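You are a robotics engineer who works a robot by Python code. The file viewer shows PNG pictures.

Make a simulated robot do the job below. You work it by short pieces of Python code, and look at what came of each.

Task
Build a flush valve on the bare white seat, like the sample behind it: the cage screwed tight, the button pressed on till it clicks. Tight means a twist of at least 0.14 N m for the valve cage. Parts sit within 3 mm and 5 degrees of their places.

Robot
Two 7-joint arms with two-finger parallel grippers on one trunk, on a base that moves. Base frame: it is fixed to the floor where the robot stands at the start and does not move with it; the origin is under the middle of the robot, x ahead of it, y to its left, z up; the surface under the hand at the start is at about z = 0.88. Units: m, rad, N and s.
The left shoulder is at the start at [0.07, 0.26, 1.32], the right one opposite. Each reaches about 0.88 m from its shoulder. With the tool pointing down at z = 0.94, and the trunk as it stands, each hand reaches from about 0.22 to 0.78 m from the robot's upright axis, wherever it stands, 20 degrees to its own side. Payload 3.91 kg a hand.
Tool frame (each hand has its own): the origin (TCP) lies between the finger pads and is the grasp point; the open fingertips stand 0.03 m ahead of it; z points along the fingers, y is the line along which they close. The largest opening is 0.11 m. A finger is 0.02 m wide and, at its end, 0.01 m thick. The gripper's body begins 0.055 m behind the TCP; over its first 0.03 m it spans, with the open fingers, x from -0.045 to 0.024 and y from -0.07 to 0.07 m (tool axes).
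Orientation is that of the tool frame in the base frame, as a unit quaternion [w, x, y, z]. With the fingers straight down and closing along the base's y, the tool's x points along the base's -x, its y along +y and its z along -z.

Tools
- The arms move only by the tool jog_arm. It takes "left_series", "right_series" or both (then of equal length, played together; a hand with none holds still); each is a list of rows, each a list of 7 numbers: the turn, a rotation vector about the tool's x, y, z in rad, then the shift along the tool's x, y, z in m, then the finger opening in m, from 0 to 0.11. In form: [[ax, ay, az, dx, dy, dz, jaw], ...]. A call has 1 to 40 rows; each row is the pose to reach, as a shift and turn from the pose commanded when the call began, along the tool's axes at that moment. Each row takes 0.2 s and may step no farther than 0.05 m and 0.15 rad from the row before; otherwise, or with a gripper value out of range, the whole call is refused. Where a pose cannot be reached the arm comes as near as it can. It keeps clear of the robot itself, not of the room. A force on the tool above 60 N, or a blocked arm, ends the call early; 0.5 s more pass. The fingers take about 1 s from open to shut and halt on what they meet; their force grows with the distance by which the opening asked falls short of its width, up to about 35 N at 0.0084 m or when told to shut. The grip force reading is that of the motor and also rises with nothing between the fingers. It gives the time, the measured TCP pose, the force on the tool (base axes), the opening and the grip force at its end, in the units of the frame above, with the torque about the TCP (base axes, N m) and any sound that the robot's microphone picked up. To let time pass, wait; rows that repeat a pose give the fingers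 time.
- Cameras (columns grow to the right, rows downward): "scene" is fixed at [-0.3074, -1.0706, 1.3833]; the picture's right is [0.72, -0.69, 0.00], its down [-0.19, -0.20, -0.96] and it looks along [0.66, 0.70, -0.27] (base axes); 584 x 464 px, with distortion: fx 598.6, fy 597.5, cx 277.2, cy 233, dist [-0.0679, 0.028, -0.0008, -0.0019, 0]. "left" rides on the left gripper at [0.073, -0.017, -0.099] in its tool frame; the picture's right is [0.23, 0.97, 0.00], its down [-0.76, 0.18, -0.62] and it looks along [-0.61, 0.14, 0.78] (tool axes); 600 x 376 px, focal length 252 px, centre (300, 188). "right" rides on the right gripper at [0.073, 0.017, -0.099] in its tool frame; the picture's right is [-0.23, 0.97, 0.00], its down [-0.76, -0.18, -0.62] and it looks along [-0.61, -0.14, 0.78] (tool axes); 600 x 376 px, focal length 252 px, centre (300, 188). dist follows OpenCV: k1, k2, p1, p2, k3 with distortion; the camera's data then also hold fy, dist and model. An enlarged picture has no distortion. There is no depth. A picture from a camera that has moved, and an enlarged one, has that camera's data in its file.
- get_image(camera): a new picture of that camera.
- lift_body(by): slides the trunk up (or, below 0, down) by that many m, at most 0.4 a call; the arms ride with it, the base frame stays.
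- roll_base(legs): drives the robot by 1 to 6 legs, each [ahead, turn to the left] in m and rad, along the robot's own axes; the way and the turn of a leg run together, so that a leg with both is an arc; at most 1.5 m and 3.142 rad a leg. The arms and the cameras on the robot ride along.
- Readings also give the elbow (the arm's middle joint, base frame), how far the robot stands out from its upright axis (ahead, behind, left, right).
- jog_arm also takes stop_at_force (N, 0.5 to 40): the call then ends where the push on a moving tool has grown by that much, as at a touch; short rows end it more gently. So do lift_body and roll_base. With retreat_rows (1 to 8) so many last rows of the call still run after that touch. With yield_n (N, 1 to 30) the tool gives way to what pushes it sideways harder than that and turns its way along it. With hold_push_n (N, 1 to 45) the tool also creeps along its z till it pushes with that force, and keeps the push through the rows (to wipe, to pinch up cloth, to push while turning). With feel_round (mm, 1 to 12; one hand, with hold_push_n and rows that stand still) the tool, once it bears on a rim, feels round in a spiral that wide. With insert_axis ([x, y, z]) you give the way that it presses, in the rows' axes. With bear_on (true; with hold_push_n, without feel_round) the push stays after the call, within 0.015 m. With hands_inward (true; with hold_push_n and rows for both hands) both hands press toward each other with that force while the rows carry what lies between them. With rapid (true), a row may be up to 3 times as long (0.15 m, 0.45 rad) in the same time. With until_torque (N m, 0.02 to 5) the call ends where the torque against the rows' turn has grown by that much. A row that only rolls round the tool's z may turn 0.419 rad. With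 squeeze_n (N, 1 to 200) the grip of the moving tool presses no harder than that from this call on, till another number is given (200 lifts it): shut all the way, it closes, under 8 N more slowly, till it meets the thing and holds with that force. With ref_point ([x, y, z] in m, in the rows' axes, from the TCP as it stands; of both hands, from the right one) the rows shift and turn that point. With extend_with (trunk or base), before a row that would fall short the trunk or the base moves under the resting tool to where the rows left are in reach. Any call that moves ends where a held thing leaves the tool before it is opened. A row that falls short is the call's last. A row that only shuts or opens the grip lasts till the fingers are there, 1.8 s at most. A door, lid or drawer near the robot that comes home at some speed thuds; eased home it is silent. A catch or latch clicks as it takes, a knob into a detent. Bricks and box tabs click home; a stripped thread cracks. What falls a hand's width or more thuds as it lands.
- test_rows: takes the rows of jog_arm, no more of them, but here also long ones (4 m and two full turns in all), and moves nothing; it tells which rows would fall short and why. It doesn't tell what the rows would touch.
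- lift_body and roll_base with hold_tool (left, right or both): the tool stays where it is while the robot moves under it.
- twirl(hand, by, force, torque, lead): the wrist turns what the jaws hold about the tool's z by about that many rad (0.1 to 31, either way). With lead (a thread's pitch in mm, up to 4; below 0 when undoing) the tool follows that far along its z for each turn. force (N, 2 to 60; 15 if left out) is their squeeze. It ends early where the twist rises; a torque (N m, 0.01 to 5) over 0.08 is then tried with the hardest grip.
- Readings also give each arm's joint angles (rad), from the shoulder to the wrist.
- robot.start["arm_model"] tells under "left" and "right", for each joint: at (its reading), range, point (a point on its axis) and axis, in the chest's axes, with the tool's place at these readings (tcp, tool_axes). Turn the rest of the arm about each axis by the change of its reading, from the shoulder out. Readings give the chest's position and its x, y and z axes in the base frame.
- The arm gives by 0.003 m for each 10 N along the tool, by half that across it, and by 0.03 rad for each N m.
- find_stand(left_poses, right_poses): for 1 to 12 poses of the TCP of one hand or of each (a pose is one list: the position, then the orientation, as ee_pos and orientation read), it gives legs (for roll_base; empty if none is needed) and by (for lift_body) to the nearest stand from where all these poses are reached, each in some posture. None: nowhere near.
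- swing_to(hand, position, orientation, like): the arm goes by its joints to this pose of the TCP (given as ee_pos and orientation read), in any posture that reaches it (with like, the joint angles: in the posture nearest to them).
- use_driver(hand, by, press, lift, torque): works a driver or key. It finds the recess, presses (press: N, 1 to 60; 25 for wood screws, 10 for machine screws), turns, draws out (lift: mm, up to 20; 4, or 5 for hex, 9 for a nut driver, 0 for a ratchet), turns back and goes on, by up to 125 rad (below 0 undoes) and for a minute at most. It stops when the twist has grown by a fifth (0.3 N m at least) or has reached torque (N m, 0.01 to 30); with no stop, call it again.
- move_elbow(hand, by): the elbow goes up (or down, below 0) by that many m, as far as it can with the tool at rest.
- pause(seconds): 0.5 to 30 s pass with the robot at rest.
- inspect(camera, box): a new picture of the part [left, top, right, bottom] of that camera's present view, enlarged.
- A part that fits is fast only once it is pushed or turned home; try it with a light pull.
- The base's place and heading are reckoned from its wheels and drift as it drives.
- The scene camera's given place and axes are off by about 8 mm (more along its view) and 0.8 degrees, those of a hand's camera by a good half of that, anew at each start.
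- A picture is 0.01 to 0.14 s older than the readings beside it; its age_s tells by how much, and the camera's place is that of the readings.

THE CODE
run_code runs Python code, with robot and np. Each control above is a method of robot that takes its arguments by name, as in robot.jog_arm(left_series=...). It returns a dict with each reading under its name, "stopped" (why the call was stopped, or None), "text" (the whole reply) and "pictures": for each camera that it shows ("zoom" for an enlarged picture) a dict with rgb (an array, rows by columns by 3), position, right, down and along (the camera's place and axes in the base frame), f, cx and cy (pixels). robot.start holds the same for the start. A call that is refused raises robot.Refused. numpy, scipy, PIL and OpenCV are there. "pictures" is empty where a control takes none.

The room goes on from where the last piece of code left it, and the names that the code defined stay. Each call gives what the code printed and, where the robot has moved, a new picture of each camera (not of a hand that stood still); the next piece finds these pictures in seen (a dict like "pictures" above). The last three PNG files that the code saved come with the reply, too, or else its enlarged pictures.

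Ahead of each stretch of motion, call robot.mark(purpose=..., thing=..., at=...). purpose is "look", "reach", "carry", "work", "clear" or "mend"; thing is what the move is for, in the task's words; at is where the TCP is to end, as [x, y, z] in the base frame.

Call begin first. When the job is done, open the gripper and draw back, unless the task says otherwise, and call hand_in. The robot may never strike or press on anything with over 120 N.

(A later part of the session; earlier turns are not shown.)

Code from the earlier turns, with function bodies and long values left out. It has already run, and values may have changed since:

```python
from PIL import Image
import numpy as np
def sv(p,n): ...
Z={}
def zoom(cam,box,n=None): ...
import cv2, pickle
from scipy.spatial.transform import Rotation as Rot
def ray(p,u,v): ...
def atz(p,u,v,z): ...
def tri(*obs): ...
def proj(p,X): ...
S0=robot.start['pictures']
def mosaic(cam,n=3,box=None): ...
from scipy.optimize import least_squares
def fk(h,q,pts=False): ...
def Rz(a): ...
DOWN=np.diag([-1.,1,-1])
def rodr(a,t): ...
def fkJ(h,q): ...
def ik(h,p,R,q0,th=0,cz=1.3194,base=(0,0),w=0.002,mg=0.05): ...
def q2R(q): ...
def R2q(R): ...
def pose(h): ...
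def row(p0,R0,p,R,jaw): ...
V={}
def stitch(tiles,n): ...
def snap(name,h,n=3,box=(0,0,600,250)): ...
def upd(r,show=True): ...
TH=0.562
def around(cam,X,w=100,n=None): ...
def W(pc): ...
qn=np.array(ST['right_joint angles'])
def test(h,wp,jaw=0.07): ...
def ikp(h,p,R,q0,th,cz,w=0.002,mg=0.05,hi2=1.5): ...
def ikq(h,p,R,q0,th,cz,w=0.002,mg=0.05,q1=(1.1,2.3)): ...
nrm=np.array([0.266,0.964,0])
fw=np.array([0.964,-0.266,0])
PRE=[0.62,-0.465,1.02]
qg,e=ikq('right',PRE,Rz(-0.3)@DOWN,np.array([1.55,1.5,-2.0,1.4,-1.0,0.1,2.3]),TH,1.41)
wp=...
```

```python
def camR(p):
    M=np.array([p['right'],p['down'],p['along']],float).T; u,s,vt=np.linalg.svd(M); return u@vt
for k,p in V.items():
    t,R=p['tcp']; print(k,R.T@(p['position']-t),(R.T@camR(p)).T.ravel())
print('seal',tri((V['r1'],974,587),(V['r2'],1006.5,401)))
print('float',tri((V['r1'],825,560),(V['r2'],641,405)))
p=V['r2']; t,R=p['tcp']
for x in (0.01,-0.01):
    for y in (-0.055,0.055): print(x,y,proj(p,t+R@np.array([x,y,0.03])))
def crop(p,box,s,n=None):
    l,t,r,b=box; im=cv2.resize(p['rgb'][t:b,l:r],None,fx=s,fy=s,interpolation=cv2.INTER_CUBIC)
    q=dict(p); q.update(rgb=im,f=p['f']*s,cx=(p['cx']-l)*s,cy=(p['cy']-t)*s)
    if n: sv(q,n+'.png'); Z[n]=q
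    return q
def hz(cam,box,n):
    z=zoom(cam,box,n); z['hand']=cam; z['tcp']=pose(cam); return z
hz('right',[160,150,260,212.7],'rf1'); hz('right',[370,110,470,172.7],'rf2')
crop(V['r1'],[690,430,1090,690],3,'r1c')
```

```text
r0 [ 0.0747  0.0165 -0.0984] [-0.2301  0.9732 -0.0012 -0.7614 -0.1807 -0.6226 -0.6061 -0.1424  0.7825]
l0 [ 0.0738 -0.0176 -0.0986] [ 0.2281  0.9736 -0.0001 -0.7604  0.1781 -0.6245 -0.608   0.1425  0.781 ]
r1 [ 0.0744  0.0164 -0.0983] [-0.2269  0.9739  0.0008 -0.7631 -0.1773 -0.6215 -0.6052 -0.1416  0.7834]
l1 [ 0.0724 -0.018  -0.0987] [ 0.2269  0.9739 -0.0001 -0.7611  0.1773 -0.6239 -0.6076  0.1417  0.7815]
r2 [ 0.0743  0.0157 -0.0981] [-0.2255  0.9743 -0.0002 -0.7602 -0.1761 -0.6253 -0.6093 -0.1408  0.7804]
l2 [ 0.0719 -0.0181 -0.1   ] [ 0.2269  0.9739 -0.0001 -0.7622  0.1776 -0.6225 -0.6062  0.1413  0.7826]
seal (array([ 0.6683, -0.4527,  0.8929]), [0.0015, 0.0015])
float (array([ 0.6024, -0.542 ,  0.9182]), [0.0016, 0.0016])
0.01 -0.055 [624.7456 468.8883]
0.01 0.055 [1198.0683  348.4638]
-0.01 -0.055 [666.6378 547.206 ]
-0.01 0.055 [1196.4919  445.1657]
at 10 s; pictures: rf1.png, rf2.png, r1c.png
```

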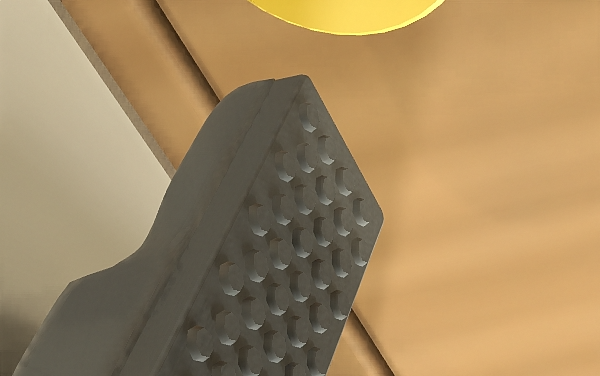

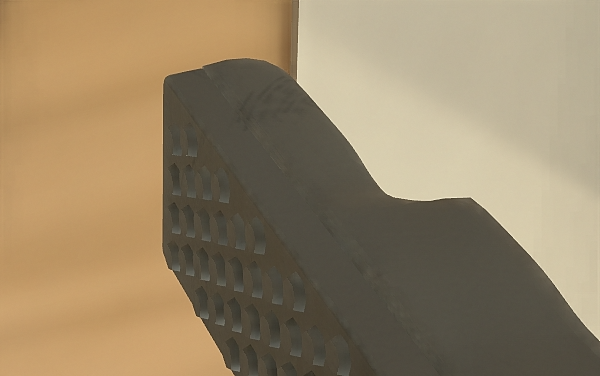

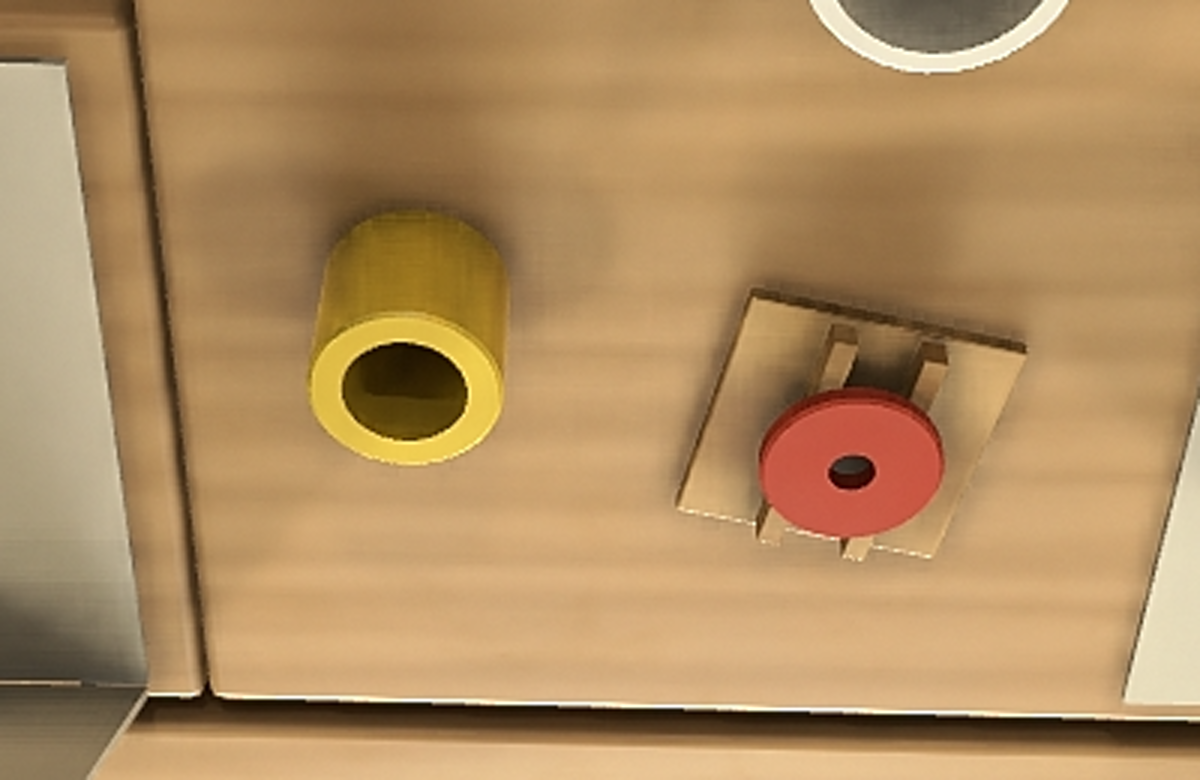

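```python
from scipy.ndimage import map_coordinates, gaussian_filter
def orth(M): u,s,vt=np.linalg.svd(M); return u@vt
MR={'right':orth(np.array([[-0.2281,0.9736,0],[-0.7617,-0.1784,-0.623],[-0.6065,-0.1421,0.7823]]).T),'left':orth(np.array([[0.2281,0.9736,0],[-0.7617,0.1784,-0.623],[-0.6065,0.1421,0.7823]]).T)}
MT={'right':np.array([0.0734,0.0172,-0.0987]),'left':np.array([0.0734,-0.0172,-0.0987])}
def toolof(p):
    h=p['hand']; R=camR(p)@MR[h].T; return np.array(p['position'])-R@MT[h],R
def rv(v): return cv2.Rodrigues(np.array(v,float))[0]
P={'d_right':np.zeros(6),'d_left':np.zeros(6),'d_scene':np.zeros(6)}
def vid(p): return 'v_'+p['hand']+'_%.4f_%.4f_%.4f'%tuple(p['position'])
def cam_tool(h,P):
    d=P['d_'+h]; return MT[h]+d[3:],rv(d[:3])@MR[h]
def cam_w(p,P):
    h=p.get('hand','scene')
    if h=='scene':
        d=P['d_scene']; return np.array(p['position'])+d[3:],rv(d[:3])@camR(p)
    if '_tool' not in p: p['_tool']=toolof(p)
    t,R=p['_tool']; k=vid(p)
    if k in P: t=t+P[k][3:]; R=rv(P[k][:3])@R
    a,B=cam_tool(h,P); return t+R@a,R@B
def cal(p,frame='w'):
    o,R=cam_w(p,P) if frame=='w' else cam_tool(p['hand'],P)
    q=dict(p); q.update(position=o,right=R[:,0],down=R[:,1],along=R[:,2]); return q
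def nuv(p,uv): uv=np.atleast_2d(uv).astype(float); return np.c_[(uv[:,0]-p['cx'])/p['f'],(uv[:,1]-p['cy'])/p['f'],np.ones(len(uv))]
def circ(c,r,a): return np.array(c)+r*np.c_[np.cos(a),np.sin(a),0*a]
def edges(q,c,r,arc=(0,360),win=(6,3,2),N=90,fixr=False):
    # q: calibrated picture; circle normal is the frame's z. arc in degrees, 0 = side away from the camera
    im=gaussian_filter(q['rgb'].astype(float),(0.8,0.8,0)); c=np.array(c,float); o=np.array(q['position']); Rc=camR(q)
    a0=np.arctan2(*(c-o)[1::-1]); arcs=[arc] if np.isscalar(arc[0]) else arc
    a=a0+np.radians(np.concatenate([np.linspace(*x,max(6,int(N*(x[1]-x[0])/360)),endpoint=False) for x in arcs]))
    H,Wd=im.shape[:2]
    for w in win:
        u=proj(q,circ(c,r,a)); tg=proj(q,circ(c,r,a+1e-3))-u; n=np.c_[tg[:,1],-tg[:,0]]; n/=np.linalg.norm(n,axis=1)[:,None]
        s=np.arange(-w-0.5,w+0.51,0.25); S=u[:,None]+n[:,None]*s[None,:,None]
        val=np.stack([map_coordinates(im[...,k],[S[...,1]-0.5,S[...,0]-0.5],order=1,mode='nearest') for k in range(3)],-1)
        g=np.linalg.norm(val[:,4:]-val[:,:-4],axis=-1); i=g.argmax(1); gm=g.max(1)
        E=u+n*s[2:-2][i][:,None]; ok=(gm>2.5)&(i>0)&(i<g.shape[1]-1)&(E[:,0]>2)&(E[:,0]<Wd-2)&(E[:,1]>2)&(E[:,1]<H-2); E=E[ok]
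        D=nuv(q,E)@Rc.T; X=o+D*((c[2]-o[2])/D[:,2])[:,None]; px=np.linalg.norm(c-o)/q['f']
        sol=least_squares(lambda x:(np.hypot(X[:,0]-x[0],X[:,1]-x[1])-(r if fixr else x[2]))/px,[c[0],c[1],r],loss='cauchy',f_scale=0.5,x_scale=1e-3)
        c[:2]=sol.x[:2]; r=r if fixr else sol.x[2]; good=np.abs(sol.fun)<1.0
    return c,r,E[good],'%d/%d rms %.2f'%(good.sum(),len(a),np.sqrt(np.mean(sol.fun[good]**2)))
OBS=[]   # (kind,name,picture,data,sigma)
def addp(name,*obs,sig=1.0):
    for p,u,v in obs: OBS.append(('p',name,p,nuv(p,[u,v])[0],max(sig/p['f'],0.0005)))
    if name not in P: P[name]=tri(*[(cal(o[2]),o[3][0]*o[2]['f']+o[2]['cx'],o[3][1]*o[2]['f']+o[2]['cy']) for o in OBS if o[1]==name])[0]
def addc(name,p,uv,z,r,frame='w',**k):
    q=cal(p,frame); c=atz(q,*uv,z) if len(uv)==2 else np.array(uv); c,r,E,txt=edges(q,c,r,**k); print(name,c,round(r,5),txt)
    OBS.append(('c' if frame=='w' else 'ct',name,p,nuv(p,E),max(0.35/p['f'],0.0003)*np.sqrt(len(E)/3)))
    P.setdefault(name,np.r_[c,r]); return c,r,E
EXTRA={}
def resid(P,detail=False):
    out={}
    for h in ('right','left'): out['prior'+h]=P['d_'+h]/np.r_[[0.008]*3,[0.004]*3]
    out['priors']=P['d_scene']/np.r_[[0.015]*3,[0.012]*3]
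    for k in P:
        if k.startswith('v_'): out[k]=P[k]/np.r_[[0.0007]*3,[0.0002]*3]
    cache={}
    for i,(kind,name,p,d,sg) in enumerate(OBS):
        if kind in('p','c'):
            key=vid(p) if p.get('hand','scene')!='scene' else 's'
            if key not in cache: cache[key]=cam_w(p,P)
            o,R=cache[key]
        else: o,R=cam_tool(p['hand'],P)
        if kind in('p','t'):
            X=P[name] if kind=='p' else name(P); x=R.T@(X[:3]-o); e=(x[:2]/x[2]-d[:2])/sg
        else:
            c=P[name]; D=d@R.T; X=o+D*((c[2]-o[2])/D[:,2])[:,None]; rad=X-c[:3]; rad/=np.linalg.norm(rad,axis=1)[:,None]
            Y=(c[:3]+rad*c[3]-o)@R; tg=np.c_[-rad[:,1],rad[:,0],0*rad[:,0]]@R; L=np.cross(Y,tg); L/=np.hypot(L[:,0],L[:,1])[:,None]
            e=(L*d).sum(1)/sg
        out['%d_%s_%s'%(i,name if isinstance(name,str) else 'tool',p.get('hand','scene'))]=e
    for k,f in EXTRA.items(): out[k]=np.atleast_1d(f(P))
    return out if detail else np.concatenate(list(out.values()))
def solve(show=()):
    ks=list(P); sz=np.cumsum([0]+[len(P[k]) for k in ks])
    un=lambda x:{k:x[sz[i]:sz[i+1]] for i,k in enumerate(ks)}
    s=least_squares(lambda x:resid(un(x)),np.concatenate([P[k] for k in ks]),x_scale=1e-3,loss='soft_l1',f_scale=2.0,max_nfev=25)
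    P.update(un(s.x)); sd=un(np.sqrt(np.diag(np.linalg.pinv(s.jac.T@s.jac))))
    print('cost',round(s.cost,1),'bad',{k:round(float(np.linalg.norm(v)),1) for k,v in resid(P,True).items() if np.linalg.norm(v)>2.5})
    for k in show: print(k,P[k],'+-',sd[k])
def addt(fn,p,u,v,sig=1.5): OBS.append(('t',fn,p,nuv(p,[u,v])[0],sig/p['f']))
P['fin']=np.array([0.01,0.0555,0.03]); EXTRA['fin']=lambda P:(P['fin']-[0.01,0.0555,0.03])/[0.001,0.0007,0.001]
P['scr']=np.array([0.024,0.024,0.048,-0.064]); EXTRA['scr']=lambda P:(P['scr']-[0.02,0.024,0.048,-0.064])/0.01
def fc(sx,sy): return lambda P:P['fin']*[sx,sy,1]
def sc(i,sy): return lambda P:np.array([P['scr'][0],sy*P['scr'][i],P['scr'][3]])
addt(fc(1,-1),Z['rf1'],307,73); addt(fc(-1,-1),Z['rf1'],385,218); addt(fc(1,1),Z['rf2'],164,76); addt(fc(-1,1),Z['rf2'],163,254,3)
for f,u,v in [(sc(2,-1),394,888.5),(sc(1,-1),593.5,861),(sc(1,1),1157.5,783),(sc(2,1),1430,746)]: addt(f,V['r2'],u,v,1.0)
addc('seal_h',Z['r2_seal'],(294,197),0.894,0.0055); addc('seal_h',Z['r1c'],(852,472),0.894,0.0055)
addc('float_h',Z['r2_float'],(271,230),0.918,0.0125); addc('float_h',V['r1'],(825,560),0.918,0.0125)
addp('b1',(Z['r2_seal'],124,17),(V['r1'],690+751/3,430+296/3)); addp('b2',(Z['r2_seal'],461,3),(V['r1'],690+1027/3,430+352/3))
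addp('b3',(Z['r2_seal'],141,305),(V['r1'],690+678/3,430+509/3)); addp('b4',(Z['r2_seal'],425,292),(V['r1'],690+931/3,430+557/3))
addp('nb1',(V['r2'],359,239),(V['r1'],690+65/3,430+64/3))
EXTRA['flat1']=lambda P:(np.array([P[k][2] for k in('b1','b2','b3','b4')])-np.mean([P[k][2] for k in('b1','b2','b3','b4')]))/0.0002
solve(['d_right','fin','scr','seal_h','float_h','b1','b2','b3','b4','nb1'])
```

```text
seal_h [ 0.6683 -0.4542  0.894 ] 0.00568 90/90 rms 0.23
seal_h [ 0.6674 -0.4513  0.894 ] 0.00554 78/90 rms 0.41
float_h [ 0.6037 -0.5434  0.918 ] 0.01324 44/90 rms 0.50
float_h [ 0.6019 -0.5409  0.918 ] 0.01365 90/90 rms 0.23
cost 11.4 bad {}
d_right [ 0.0004 -0.0032  0.0054  0.0055 -0.0001 -0.0016] +- [0.001  0.0014 0.001  0.0009 0.0001 0.0017]
fin [0.0097 0.0556 0.0301] +- [0.0002 0.0006 0.001 ]
scr [ 0.0227  0.0254  0.0462 -0.0632] +- [0.0006 0.0003 0.0005 0.0015]
seal_h [ 0.6633 -0.4535  0.8964  0.0057] +- [0.001  0.0005 0.0023 0.0001]
float_h [ 0.5989 -0.5435  0.918   0.0134] +- [0.0007 0.0006 0.0018 0.0001]
b1 [ 0.6169 -0.4678  0.8817] +- [0.0009 0.0006 0.0025]
b2 [ 0.649  -0.4077  0.8817] +- [0.0011 0.0006 0.0025]
b3 [ 0.6778 -0.4992  0.8817] +- [0.0012 0.0008 0.0025]
b4 [ 0.7091 -0.4392  0.8817] +- [0.0014 0.0006 0.0025]
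nb1 [ 0.5229 -0.5995  0.8822] +- [0.0008 0.0009 0.0019]
at 10 s; pictures: none, as the robot has not moved
```

```python
from scipy.interpolate import PchipInterpolator, CubicSpline
CMD={'right':(np.array(PRE),Rz(-0.3)@DOWN,0.11),'left':toolof(V['l2'])+(0.11,)}
print(toolof(V['r2'])[0])
def RR(y): return Rz(y)@DOWN if np.isscalar(y) else y
def plan(h,wps,v=0.036,w=0.11,n=None):
    # wps: (position, yaw or R, jaw); a smooth path with eased ends
    p0,R0,j0=CMD[h]; K=[np.r_[0,0,0,p0,j0]]
    for p,y,j in wps: K.append(np.r_[Rot.from_matrix(R0.T@RR(y)).as_rotvec(),p,j])
    K=np.array(K); d=np.diff(K,axis=0)
    cost=np.maximum(np.maximum(np.linalg.norm(d[:,3:6],axis=1)/v,np.linalg.norm(d[:,:3],axis=1)/w),0.05); s=np.r_[0,np.cumsum(cost)]
    f=PchipInterpolator(s,K); n=n or int(np.ceil(s[-1]+2))
    k=np.arange(n)+0.5; vel=np.minimum(1,np.minimum(k,n-k)/2.2); t=np.cumsum(vel)/vel.sum()*s[-1]
    Y=f(t); rows=[[float(x) for x in np.r_[y[:3],R0.T@(y[3:6]-p0),np.clip(y[6],0,0.11)]] for y in Y]
    return rows,(np.array(wps[-1][0],float),RR(wps[-1][1]),wps[-1][2]),Y
def go(right=None,left=None,v=0.036,w=0.11,n=None,show=True,**kw):
    J={h:x for h,x in(('right',right),('left',left)) if x}
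    n=n or max(len(plan(h,x,v,w)[0]) for h,x in J.items())
    pl={h:plan(h,x,v,w,n) for h,x in J.items()}; a={h+'_series':pl[h][0] for h in pl}
    t=robot.test_rows(**a)['text']
    if 'every row is in reach' not in t: print('NOT MOVED:',t); raise RuntimeError(t)
    r=upd(robot.jog_arm(**a,**kw),False)
    for h in pl: CMD[h]=pl[h][1]
    if show: brief(r)
    return r
def brief(r,h='right'):
    print('\n'.join(l for l in r['text'].split('\n') if not l.startswith(('left_' if h=='right' else 'right_','trunk','robot x','stands','chest axes','right_elbow'))))
r=go(right=[([0.655,-0.456,0.975],-0.39,0.07),([0.6633,-0.4535,0.94],-0.4,0.062)],v=0.025)
snap('r3','right'); around('right',[0.6633,-0.4535,0.896],190,'r3_seal'); sv(V['r3'],'r3.png')
print(toolof(V['r3']))
```

```text
[ 0.6192 -0.4656  1.0202]
clock: 11.6
right_ee_pos: [0.664, -0.4546, 0.9403]
right_orientation: [-0.001, 0.197, 0.98, 0.001]
right_ft_force: [0.9, 0.0, -0.4]
right_torque: [-0.02, 0.01, 0.03]
right_opening: 0.0627
right_finger_force: 0.1
right_joint angles: [1.241, 1.337, -2.096, 1.087, -0.759, 0.288, 2.421]
right joints allow a turn about the tool's z of: [0.698, -5.585]
chest position: [0.0009, -0.0, 1.4102]
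(array([ 0.6625, -0.4556,  0.9408]), array([[-0.9235,  0.3835, -0.0013],
       [ 0.3835,  0.9235,  0.0031],
       [ 0.0024,  0.0024, -1.    ]]))
at 12 s; pictures: scene, right, r3_seal.png, r3.png
```

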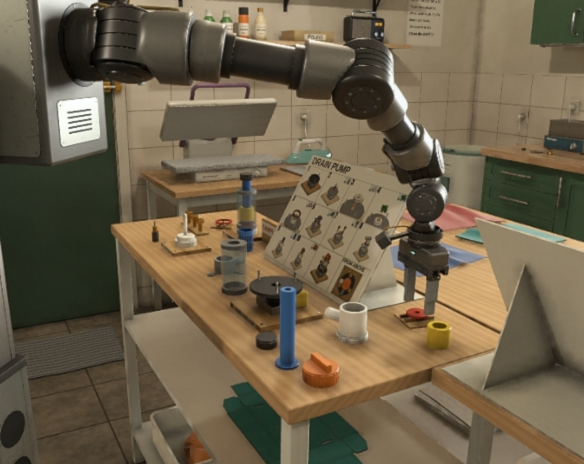

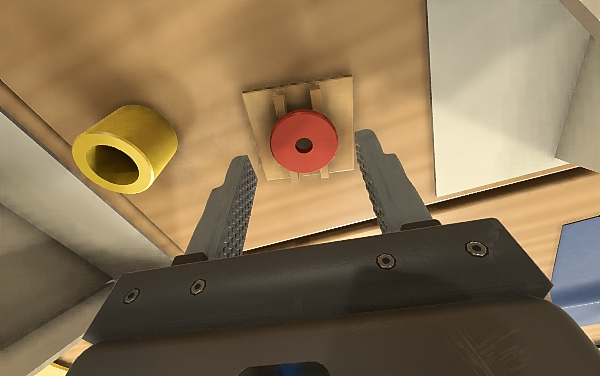

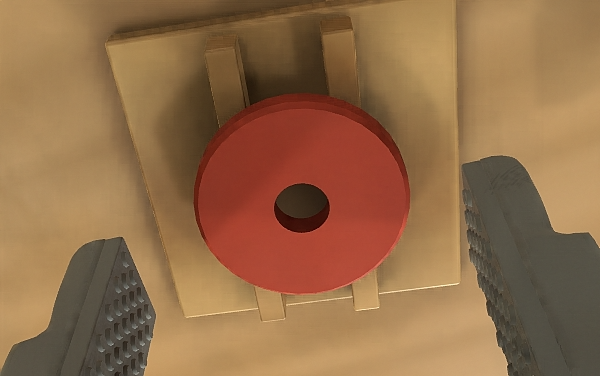

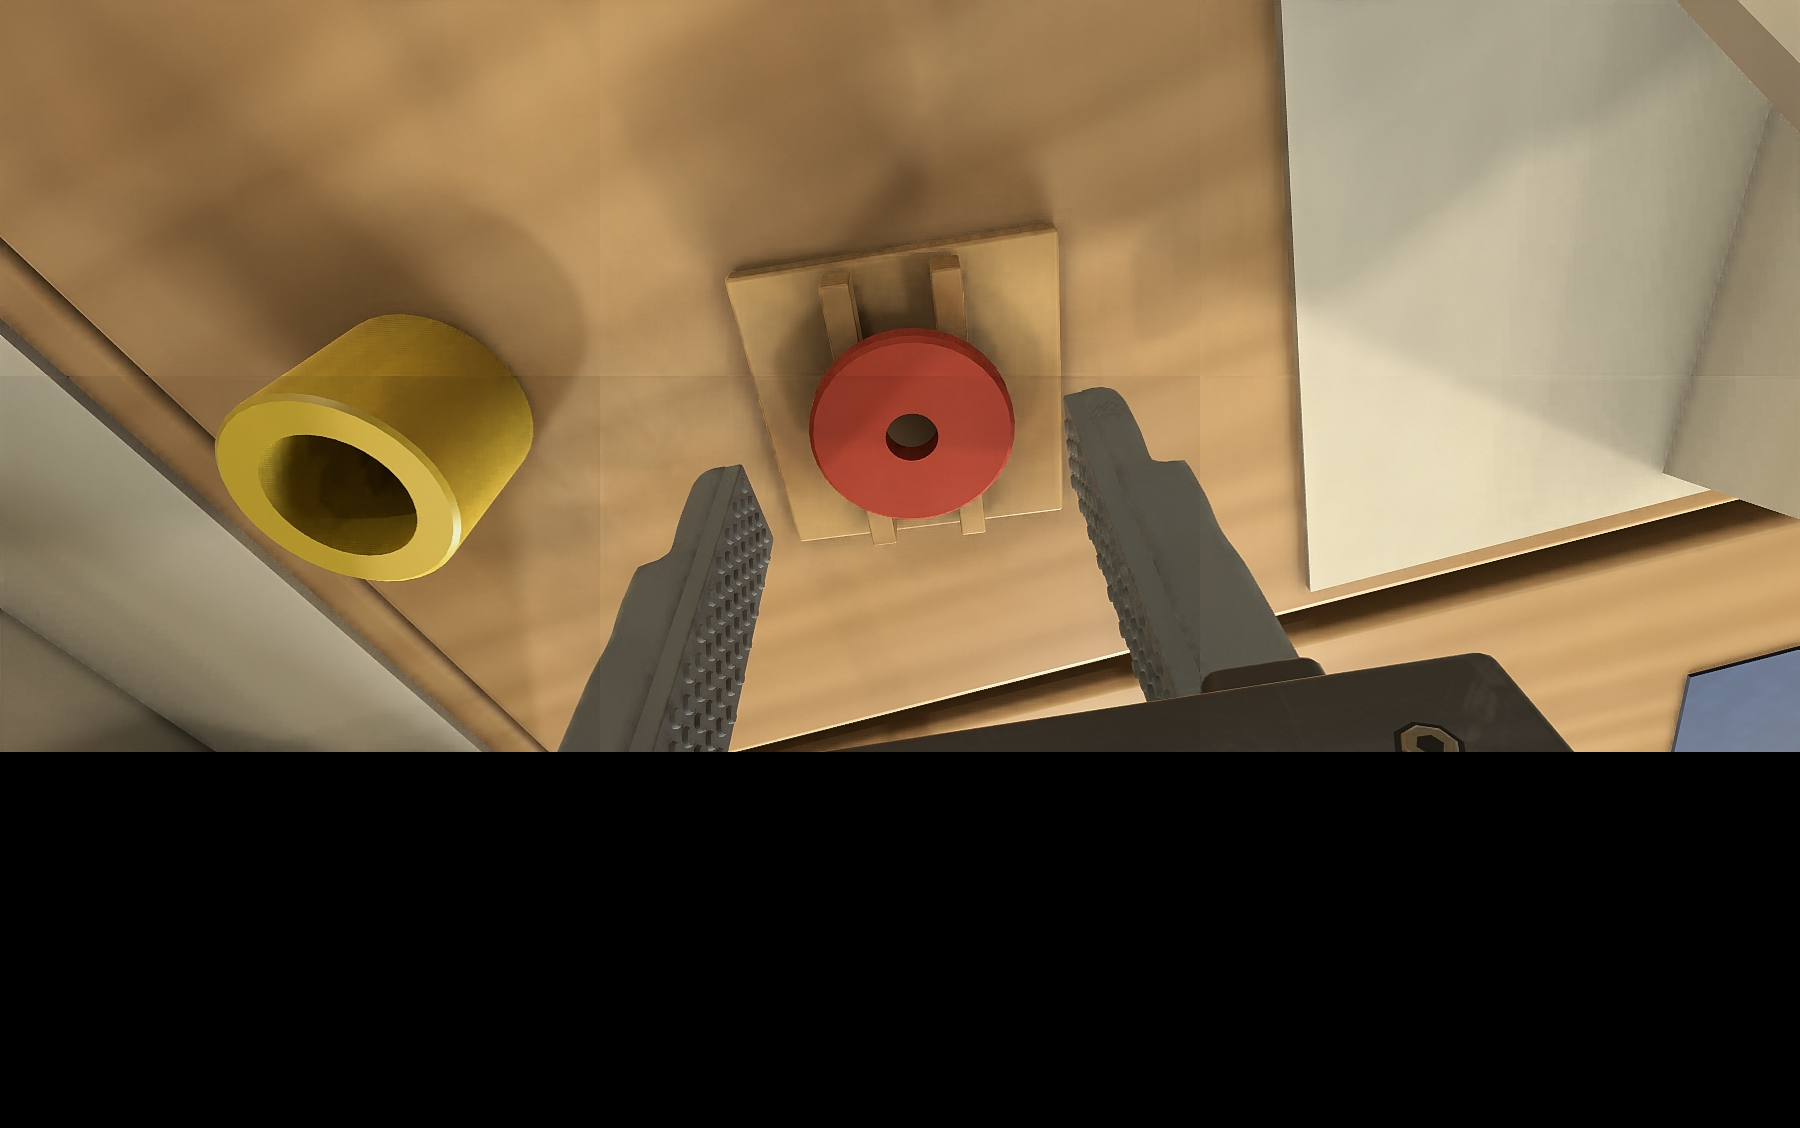

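```python
OBS[:]=[o for o in OBS if not (o[1]=='float_h' and o[2] is Z['r2_float'])]
addc('float_h',Z['r2_float'],P['float_h'][:3],0,0.0134,win=(8,4,2))
addc('seal_h',Z['r3_seal'],(302,208),0.8964,0.0057); addc('float_h',V['r3'],P['float_h'][:3],0,0.0134,win=(10,4,2))
addp('b1',(Z['r3_seal'],106,43)); addp('b2',(V['r3'],1058,232)); addp('b3',(Z['r3_seal'],185,317)); addp('b4',(Z['r3_seal'],460,284))
def fco(sx,sy,op): return lambda P:(P['fin']-[0,(0.11-op)/2,0])*[sx,sy,1]
addt(fco(1,-1,0.0627),Z['r3_seal'],122,236); addt(fco(-1,-1,0.0627),Z['r3_seal'],156,316); addt(fco(1,1,0.0627),Z['r3_seal'],462,164)
addp('foot',(V['r3'],1310,591),(V['r1'],690+1125/3,430+701/3))
for k in('r1','r2','r3'): P[vid(V[k])]=np.zeros(6)
solve(['d_right','fin','seal_h','float_h','b1','b4','foot']+[vid(V[k]) for k in('r1','r2','r3')])
t,R=toolof(V['r3']); print('in tool',R.T@(P['seal_h'][:3]-t))
q=cal(Z['r3_seal']); c=P['seal_h'][:3]
print(edges(q,c,0.0205,arc=(-50,50),fixr=True)[::3], edges(q,c,0.0205,win=(3,2,2))[:2])
for dz in (0.004,0.005,0.006): print(dz,proj(q,c+[0.0057*0.92,-0.0057*0.39,-dz]))
```

```text
float_h [ 0.5988 -0.5441  0.918 ] 0.01393 90/90 rms 0.19
seal_h [ 0.6631 -0.4548  0.8964] 0.00573 90/90 rms 0.24
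float_h [ 0.5982 -0.5462  0.918 ] 0.01404 86/90 rms 0.22
cost 14.4 bad {}
d_right [ 0.0003 -0.0058  0.005   0.0066  0.     -0.0024] +- [0.0011 0.0012 0.0011 0.0006 0.0002 0.0013]
fin [0.0098 0.0561 0.0302] +- [0.0001 0.0004 0.001 ]
seal_h [ 0.6609 -0.4531  0.901   0.0056] +- [0.0007 0.0004 0.0016 0.    ]
float_h [ 0.5977 -0.5427  0.9215  0.0138] +- [0.0005 0.0004 0.0013 0.    ]
b1 [ 0.6159 -0.4675  0.8854] +- [0.0006 0.0005 0.0016]
b4 [ 0.707  -0.4391  0.8854] +- [0.0009 0.0005 0.0016]
foot [ 0.826  -0.3934  0.8366] +- [0.0943 0.0064 0.0842]
v_right_0.3138_-0.4265_1.3038 [-0.0001 -0.0002 -0.0001  0.     -0.      0.    ] +- [0.0007 0.0007 0.0007 0.0002 0.0002 0.0002]
v_right_0.5538_-0.4275_1.1187 [-0.0003  0.0001 -0.0002 -0.0001 -0.0003 -0.    ] +- [0.0007 0.0007 0.0006 0.0002 0.0002 0.0002]
v_right_0.6014_-0.4119_1.0397 [0.0002 0.     0.0001 0.     0.0003 0.    ] +- [0.0007 0.0007 0.0006 0.0002 0.0002 0.0002]
in tool [0.0023 0.0017 0.0398]
(array([ 0.6611, -0.4536,  0.901 ]), '19/25 rms 0.46') (array([ 0.6609, -0.4531,  0.901 ]), np.float64(0.020822901214279523))
0.004 [307.5466 222.8361]
0.005 [307.4471 220.4178]
0.006 [307.3485 218.022 ]
at 12 s; pictures: none, as the robot has not moved
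```

```python
def now(h='right'):
    p=robot.get_image(camera=h)['pictures'][h]; p['hand']=h; return toolof(p)
def grip(j,h='right',**kw):
    r=upd(robot.jog_arm(**{h+'_series':[[0,0,0,0,0,0,j]]},**kw),False); CMD[h]=CMD[h][:2]+(j,); brief(r,h); return r
tgt=CMD['right'][0]+[-0.0015,0.002,-0.0172]
go(right=[(tgt,-0.4,0.058)],v=0.012,show=False)
grip(0.0,squeeze_n=15)
print(now())
around('right',P['seal_h'][:3],170,'r4_seal'); zoom('scene',[385,285,455,340],'s4')
```

```text
clock: 14.6
right_ee_pos: [0.6619, -0.4523, 0.9224]
right_orientation: [0.001, 0.198, 0.98, 0.0]
right_ft_force: [0.7, 0.2, -0.3]
right_mean force: [0.12, 0.02, -0.01]
right_torque: [-0.02, 0.01, 0.01]
right_opening: 0.0435
right_finger_force: 13.3
right_joint angles: [1.173, 1.309, -2.086, 1.061, -0.702, 0.298, 2.45]
right joints allow a turn about the tool's z of: [0.698, -5.585]
chest position: [0.0009, 0.0001, 1.4102]
(array([ 0.66  , -0.4533,  0.9236]), array([[-0.9211,  0.3892,  0.0014],
       [ 0.3892,  0.9211,  0.0017],
       [-0.0007,  0.0021, -1.    ]]))
at 15 s; pictures: scene, right, r4_seal.png, s4.png
```

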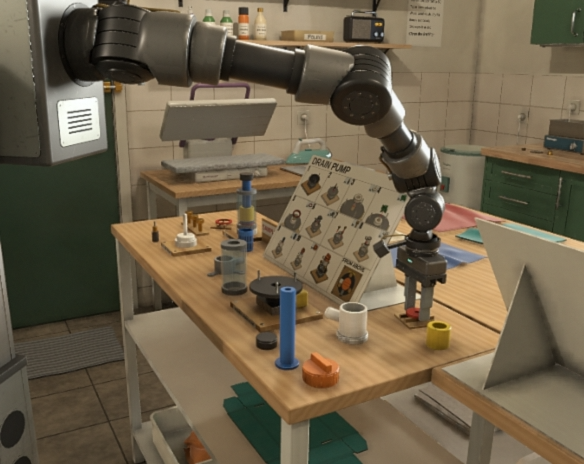

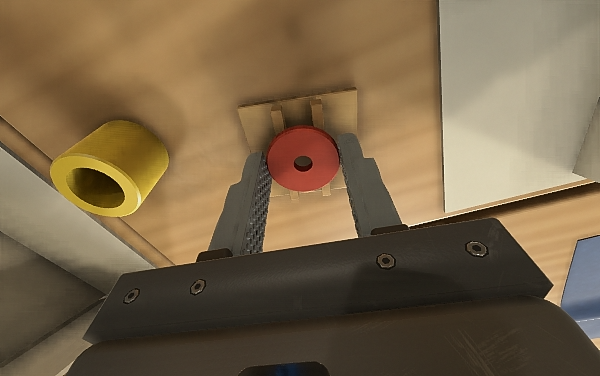

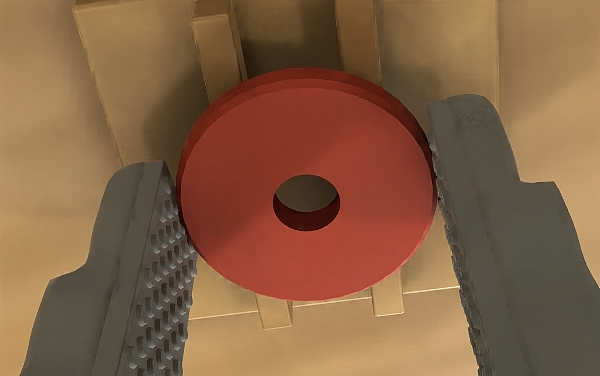

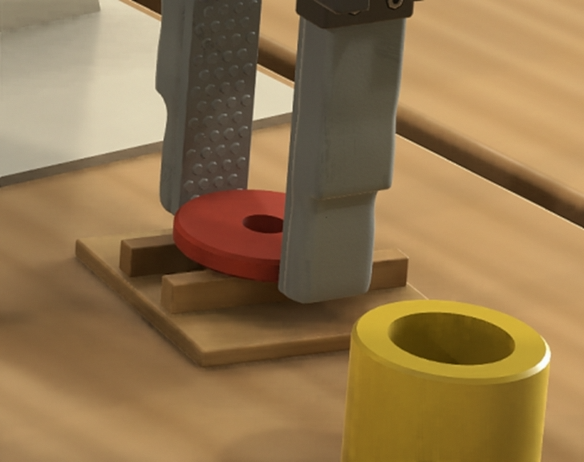

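```python
addc('seal_t',Z['r4_seal'],(307,203),0.0226,0.0056,frame='t')
EXTRA['seal_t']=lambda P:[(P['seal_t'][3]-P['seal_h'][3])/0.00003,P['seal_t'][1]/0.0002,(0.9236-P['seal_t'][2]-P['seal_h'][2])/0.0004]
rp=[([0.659,-0.4515,0.955],-0.4,0),([0.60,-0.43,1.02],-0.2,0),([0.56,-0.28,1.055],0.4,0),([0.575,-0.05,1.085],0.9,0),([0.595,0.253,1.085],1.2,0)]
lp=[([0.31,0.37,1.22],0.85,0.11)]
print(test('left',lp))
robot.mark(purpose='carry',thing='red seal',at=[0.595,0.253,0.95])
r=go(right=rp,left=lp)
snap('r5','right'); snap('l5','left'); around('right',[0.595,0.253,0.93],230,'r5_seat'); around('left',[0.595,0.253,0.96],130,'l5_seat'); zoom('scene',[135,175,235,255],'s5')
```

```text
seal_t [0.0002 0.0002 0.0226] 0.00562 90/90 rms 0.23
every row is in reach
clock: 20.3
right_ee_pos: [0.5952, 0.2535, 1.0848]
right_orientation: [0.001, -0.565, 0.825, 0.002]
right_ft_force: [-0.9, 0.1, 0.4]
right_torque: [0.01, 0.01, 0.0]
right_opening: 0.0435
right_finger_force: 12.7
right_joint angles: [1.627, 0.009, -2.053, 0.932, -1.201, 0.328, 1.904]
left joints allow a turn about the tool's z of: [0.349, -5.76]
right joints allow a turn about the tool's z of: [1.222, -5.236]
chest position: [0.0009, -0.0001, 1.4106]
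at 20 s; pictures: scene, right, left, r5_seat.png, l5_seat.png, s5.png
```

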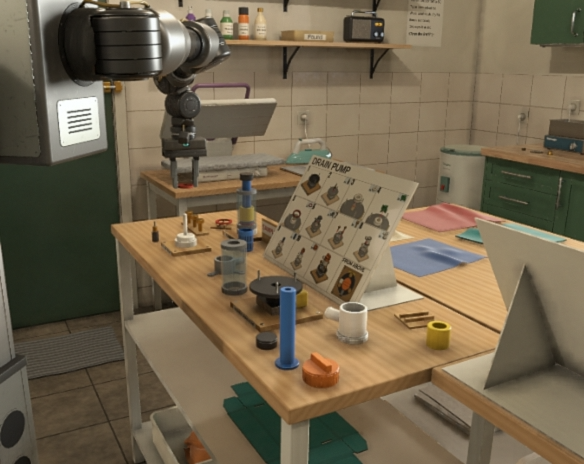

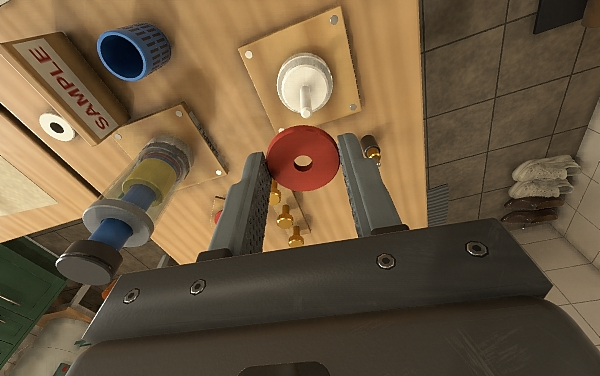

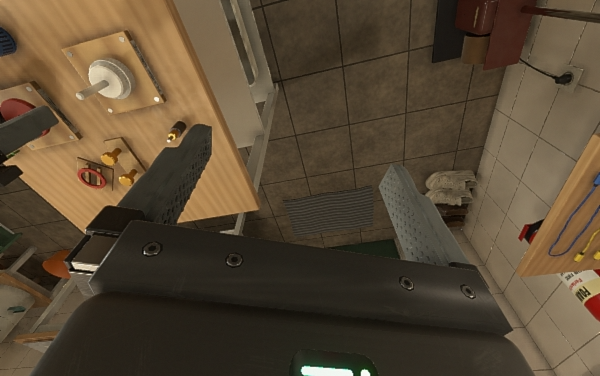

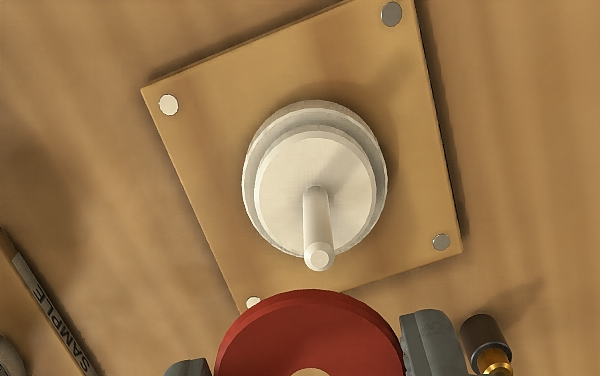

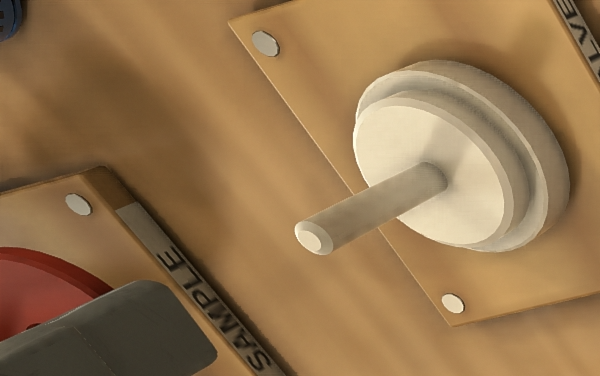

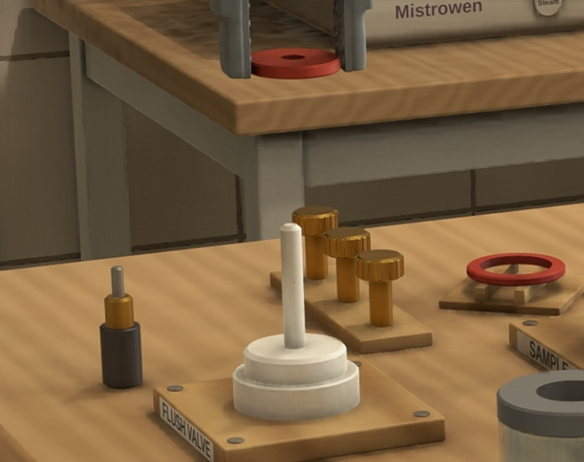

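```python
hz('right',[30,120,300,290],'r5_sample'); hz('right',[250,50,360,119],'r5_pin'); hz('right',[218,110,388,216.5],'r5_held')
hz('left',[150,110,250,172.7],'lf1'); hz('left',[350,150,450,212.7],'lf2'); hz('left',[40,20,200,120],'l5b')
Image.fromarray(np.vstack([np.hstack([Z['lf1']['rgb'],Z['lf2']['rgb']]),np.hstack([Z['r5_pin']['rgb'],Z['l5b']['rgb']])])).save('m.png')
hz('right',[105,130,215,199],'r5_sample2')
Image.fromarray(np.hstack([Z['r5_sample']['rgb'],Z['r5_sample2']['rgb']])).save('m2.png')
snap('l5','left',3,(0,0,600,376)); sv(V['l5'],'l5.png')
```

```text
at 20 s; pictures: r5_sample2.png, m2.png, l5.png
```

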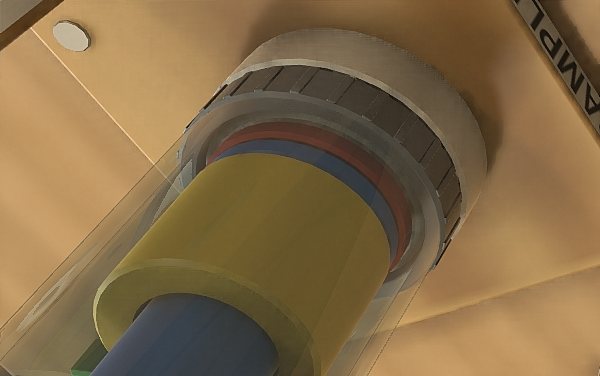

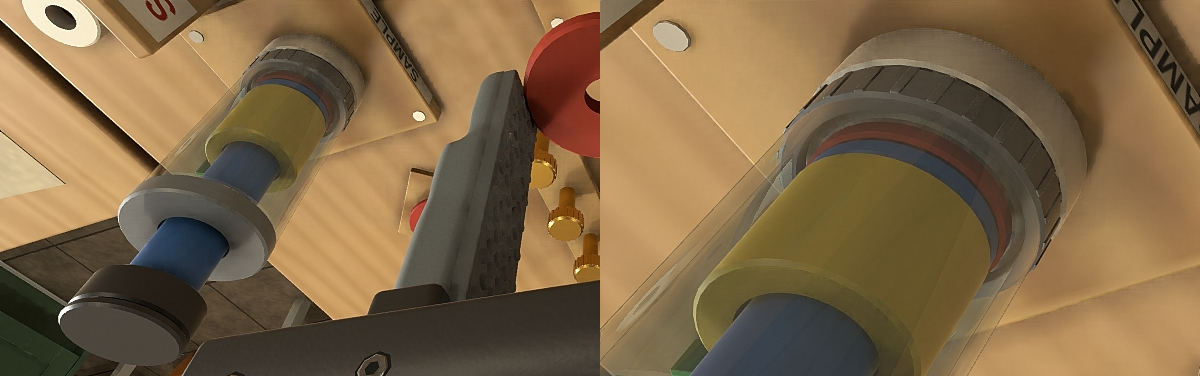

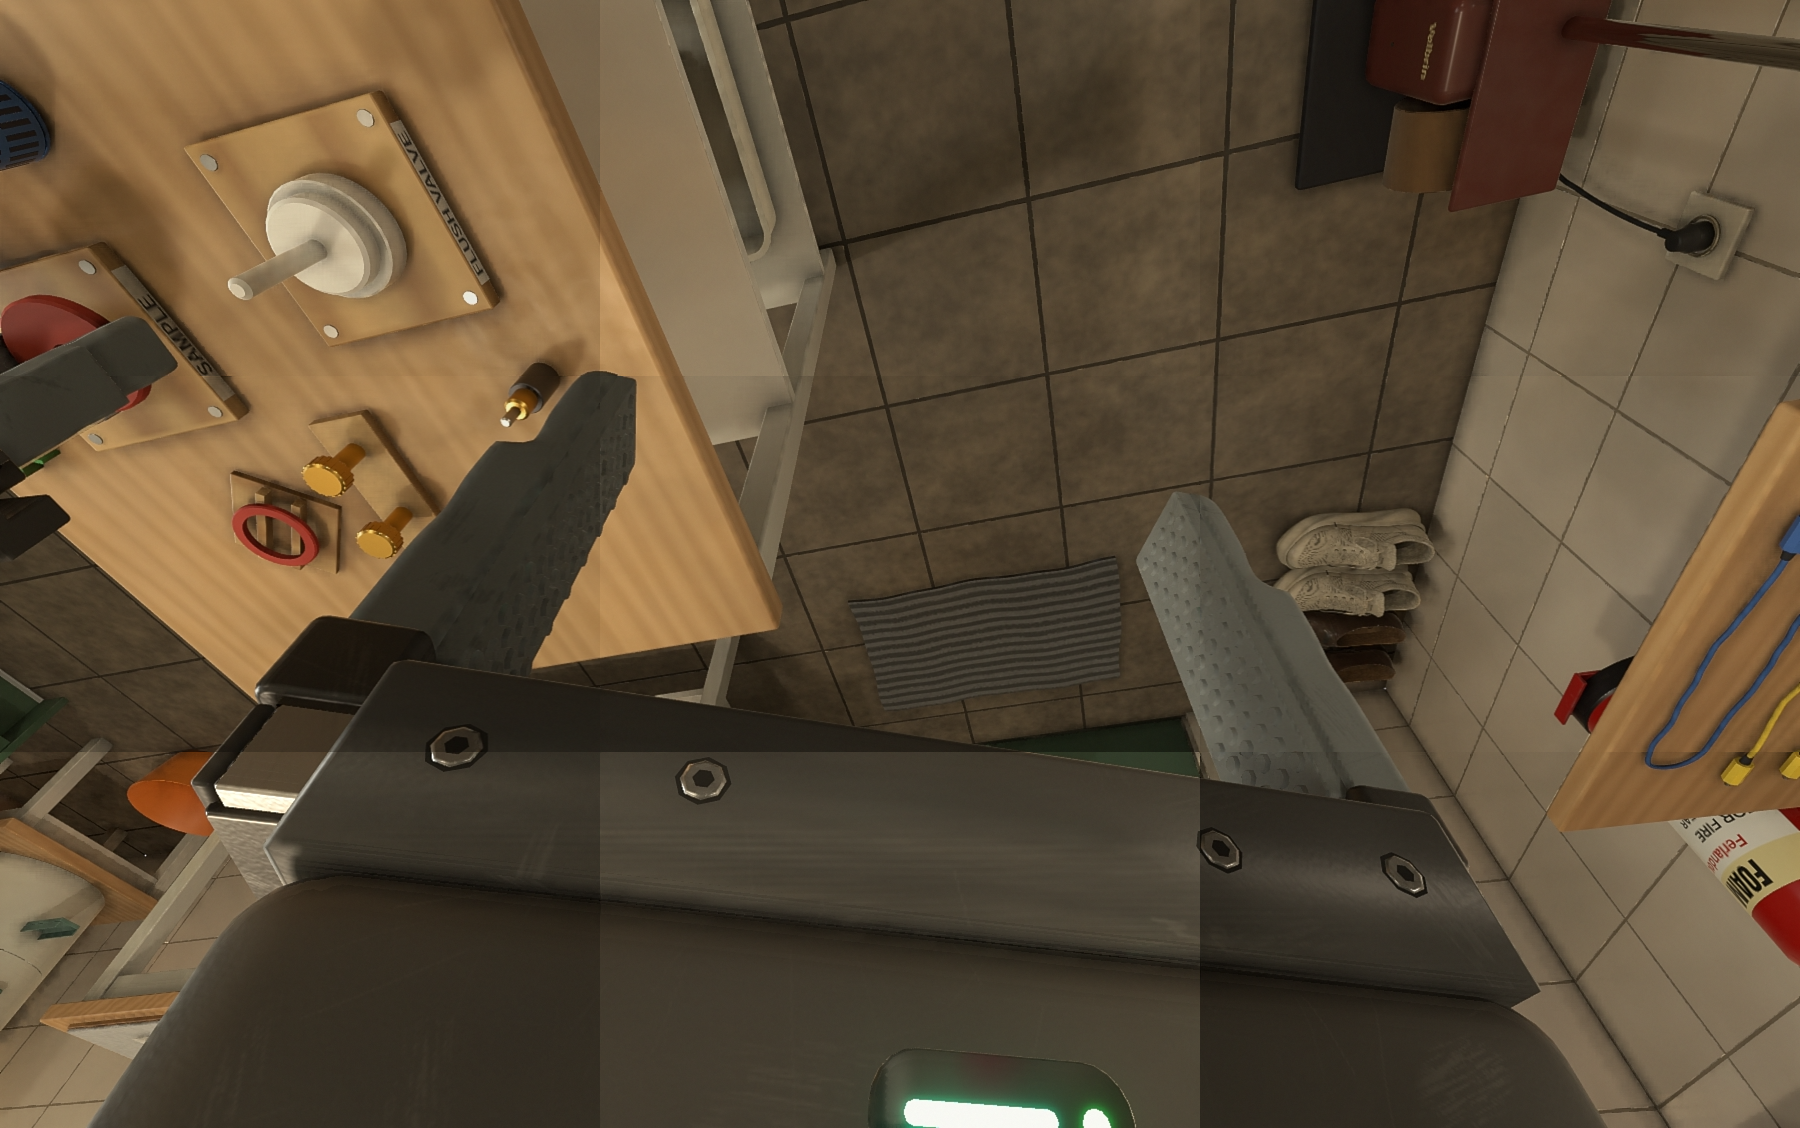

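View /workdir/runs/start0/m.png

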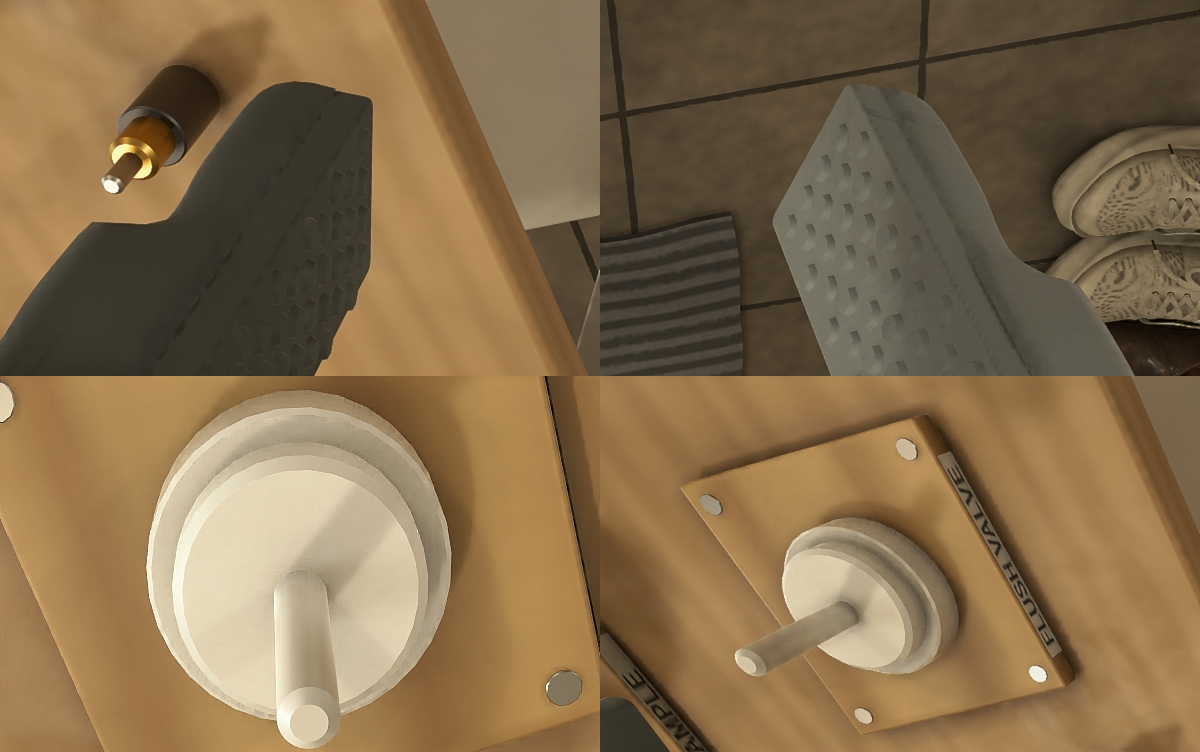

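```python
addt(fc(1,-1),Z['lf1'],372,99); addt(fc(-1,-1),Z['lf1'],370,270,3); addt(fc(1,1),Z['lf2'],247,82); addt(fc(-1,1),Z['lf2'],172,221)
for f,u,v in [(sc(2,-1),456,747),(sc(1,-1),703,779.5),(sc(1,1),1220.5,849),(sc(2,1),1405,873.5)]: addt(f,V['l5'],u,v,1.0)
for k in('r5','l1','l5'): P[vid(V[k])]=np.zeros(6)
addp('s1',(Z['l1_seat'],376,24),(Z['l5b'],306,73),(Z['r5_seat'],391,15),(Z['s_seat'],222,363))
addp('s2',(Z['l1_seat'],515,224),(Z['l5b'],438,298),(Z['r5_pin'],564,313),(Z['s_seat'],148,299))
addp('s3',(Z['l1_seat'],178,141),(Z['l5_seat'],264.5,44),(Z['r5_seat'],169,105),(Z['s_seat'],450,330))
addp('s4',(Z['l1_seat'],328,321),(Z['l5_seat'],452.5,304))
addp('pin',(Z['l1_seat'],307,303),(Z['l5_seat'],310,240),(Z['r5_pin'],310,346.5),(Z['s_seat'],289,98.5))
addp('b1',(Z['s_seal'],204,337)); addp('b2',(Z['s_seal'],45,193))
addp('seal_h',(Z['s_seal'],288,173)); addp('float_h',(Z['s4'],452,339))
S4=('s1','s2','s3','s4')
EXTRA['flat2']=lambda P:(np.array([P[k][2] for k in S4])-np.mean([P[k][2] for k in S4]))/0.0001
EXTRA['pinc']=lambda P:(P['pin'][:2]-np.mean([P[k][:2] for k in S4],0))/0.0002
addp('sealw5',(Z['s5'],295,57.5),(Z['r5_held'],*proj(cal(Z['r5_held'],'t'),P['seal_t'][:3])))
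t5,R5=toolof(V['r5']); EXTRA['sw5']=lambda P:(P['sealw5']-t5-R5@P['seal_t'][:3])/0.0003
addc('seal_t',Z['r5_held'],P['seal_t'][:3],0,0.0056,frame='t')
solve(['d_right','d_left','d_scene','fin','seal_t','seal_h','float_h','b1','s1','pin','sealw5']); print(t5,R5)
for p in (Z['r5_pin'],Z['l5_seat']):
    for z in (0.92,0.925):
        print(z,edges(cal(p),np.r_[P['pin'][:2],z],0.0225,win=(8,4,2))[::1][:2])
```

```text
seal_t [0.0003 0.0002 0.0226] 0.00563 87/90 rms 0.25
cost 26.7 bad {'priorleft': 3.3}
d_right [-0.0001 -0.0049  0.005   0.0063 -0.0001 -0.0021] +- [0.0008 0.001  0.001  0.0005 0.0002 0.0012]
d_left [-0.0035 -0.0095 -0.0004  0.0099 -0.0043 -0.0053] +- [0.0009 0.0011 0.0011 0.0005 0.0002 0.0012]
d_scene [-0.0104 -0.0043  0.0083  0.0002  0.0037  0.0004] +- [0.0027 0.0046 0.0043 0.0079 0.0024 0.0064]
fin [0.0097 0.056  0.0304] +- [0.0001 0.0003 0.001 ]
seal_t [-0.0002  0.0001  0.0235  0.0056] +- [0.0006 0.0001 0.0013 0.    ]
seal_h [ 0.6612 -0.4532  0.9001  0.0056] +- [0.0005 0.0003 0.0013 0.    ]
float_h [ 0.5978 -0.5428  0.9208  0.0138] +- [0.0004 0.0004 0.0012 0.    ]
b1 [ 0.6159 -0.4675  0.8848] +- [0.0005 0.0004 0.0013]
s1 [0.5367 0.2263 0.8919] +- [0.0004 0.0005 0.0015]
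pin [0.593  0.2584 0.9788] +- [0.0004 0.0005 0.0014]
sealw5 [0.5947 0.2533 1.0606] +- [0.0004 0.0006 0.0013]
[0.5947 0.2529 1.0841] [[-0.3612 -0.9325 -0.0009]
 [-0.9325  0.3612  0.0052]
 [-0.0045  0.0027 -1.    ]]
0.92 (array([0.593 , 0.2581, 0.92  ]), np.float64(0.022266248310502806))
0.925 (array([0.593 , 0.2578, 0.925 ]), np.float64(0.0230915830453876))
0.92 (array([0.5926, 0.2585, 0.92  ]), np.float64(0.022447430599345234))
0.925 (array([0.5886, 0.259 , 0.925 ]), np.float64(0.02216710306868379))
at 20 s; pictures: none, as the robot has not moved
```

```python
PIN=np.array([0.593,0.2583])
go(right=[([0.5933,0.2582,1.0135],1.2,0)],v=0.022)
t,R=now(); print(t,R[:,2],'seal',t+R@P['seal_t'][:3])
hz('right',[218,80,388,186.5],'r6'); around('left',[0.593,0.258,0.96],130,'l6'); zoom('scene',[150,190,220,250],'s6')
print(proj(cal(Z['s6']),np.r_[PIN,0.9788]),proj(cal(Z['s6']),t+R@P['seal_t'][:3]))
```

```text
clock: 21.9
right_ee_pos: [0.5937, 0.2583, 1.0127]
right_orientation: [0.002, -0.566, 0.825, -0.001]
right_ft_force: [-0.3, 0.2, 0.6]
right_torque: [0.01, -0.01, -0.04]
right_opening: 0.0435
right_finger_force: 12.5
right_joint angles: [1.487, -0.068, -2.117, 0.747, -1.124, 0.323, 1.843]
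right joints allow a turn about the tool's z of: [1.745, -5.236]
chest position: [0.0008, 0.0001, 1.4095]
[0.593  0.2583 1.0142] [ 0.0041 -0.0007 -1.    ] seal [0.5931 0.2585 0.9907]
[289.8417 184.6347] [288.7198 151.8204]
at 22 s; pictures: scene, right, r6.png, l6.png, s6.png
```

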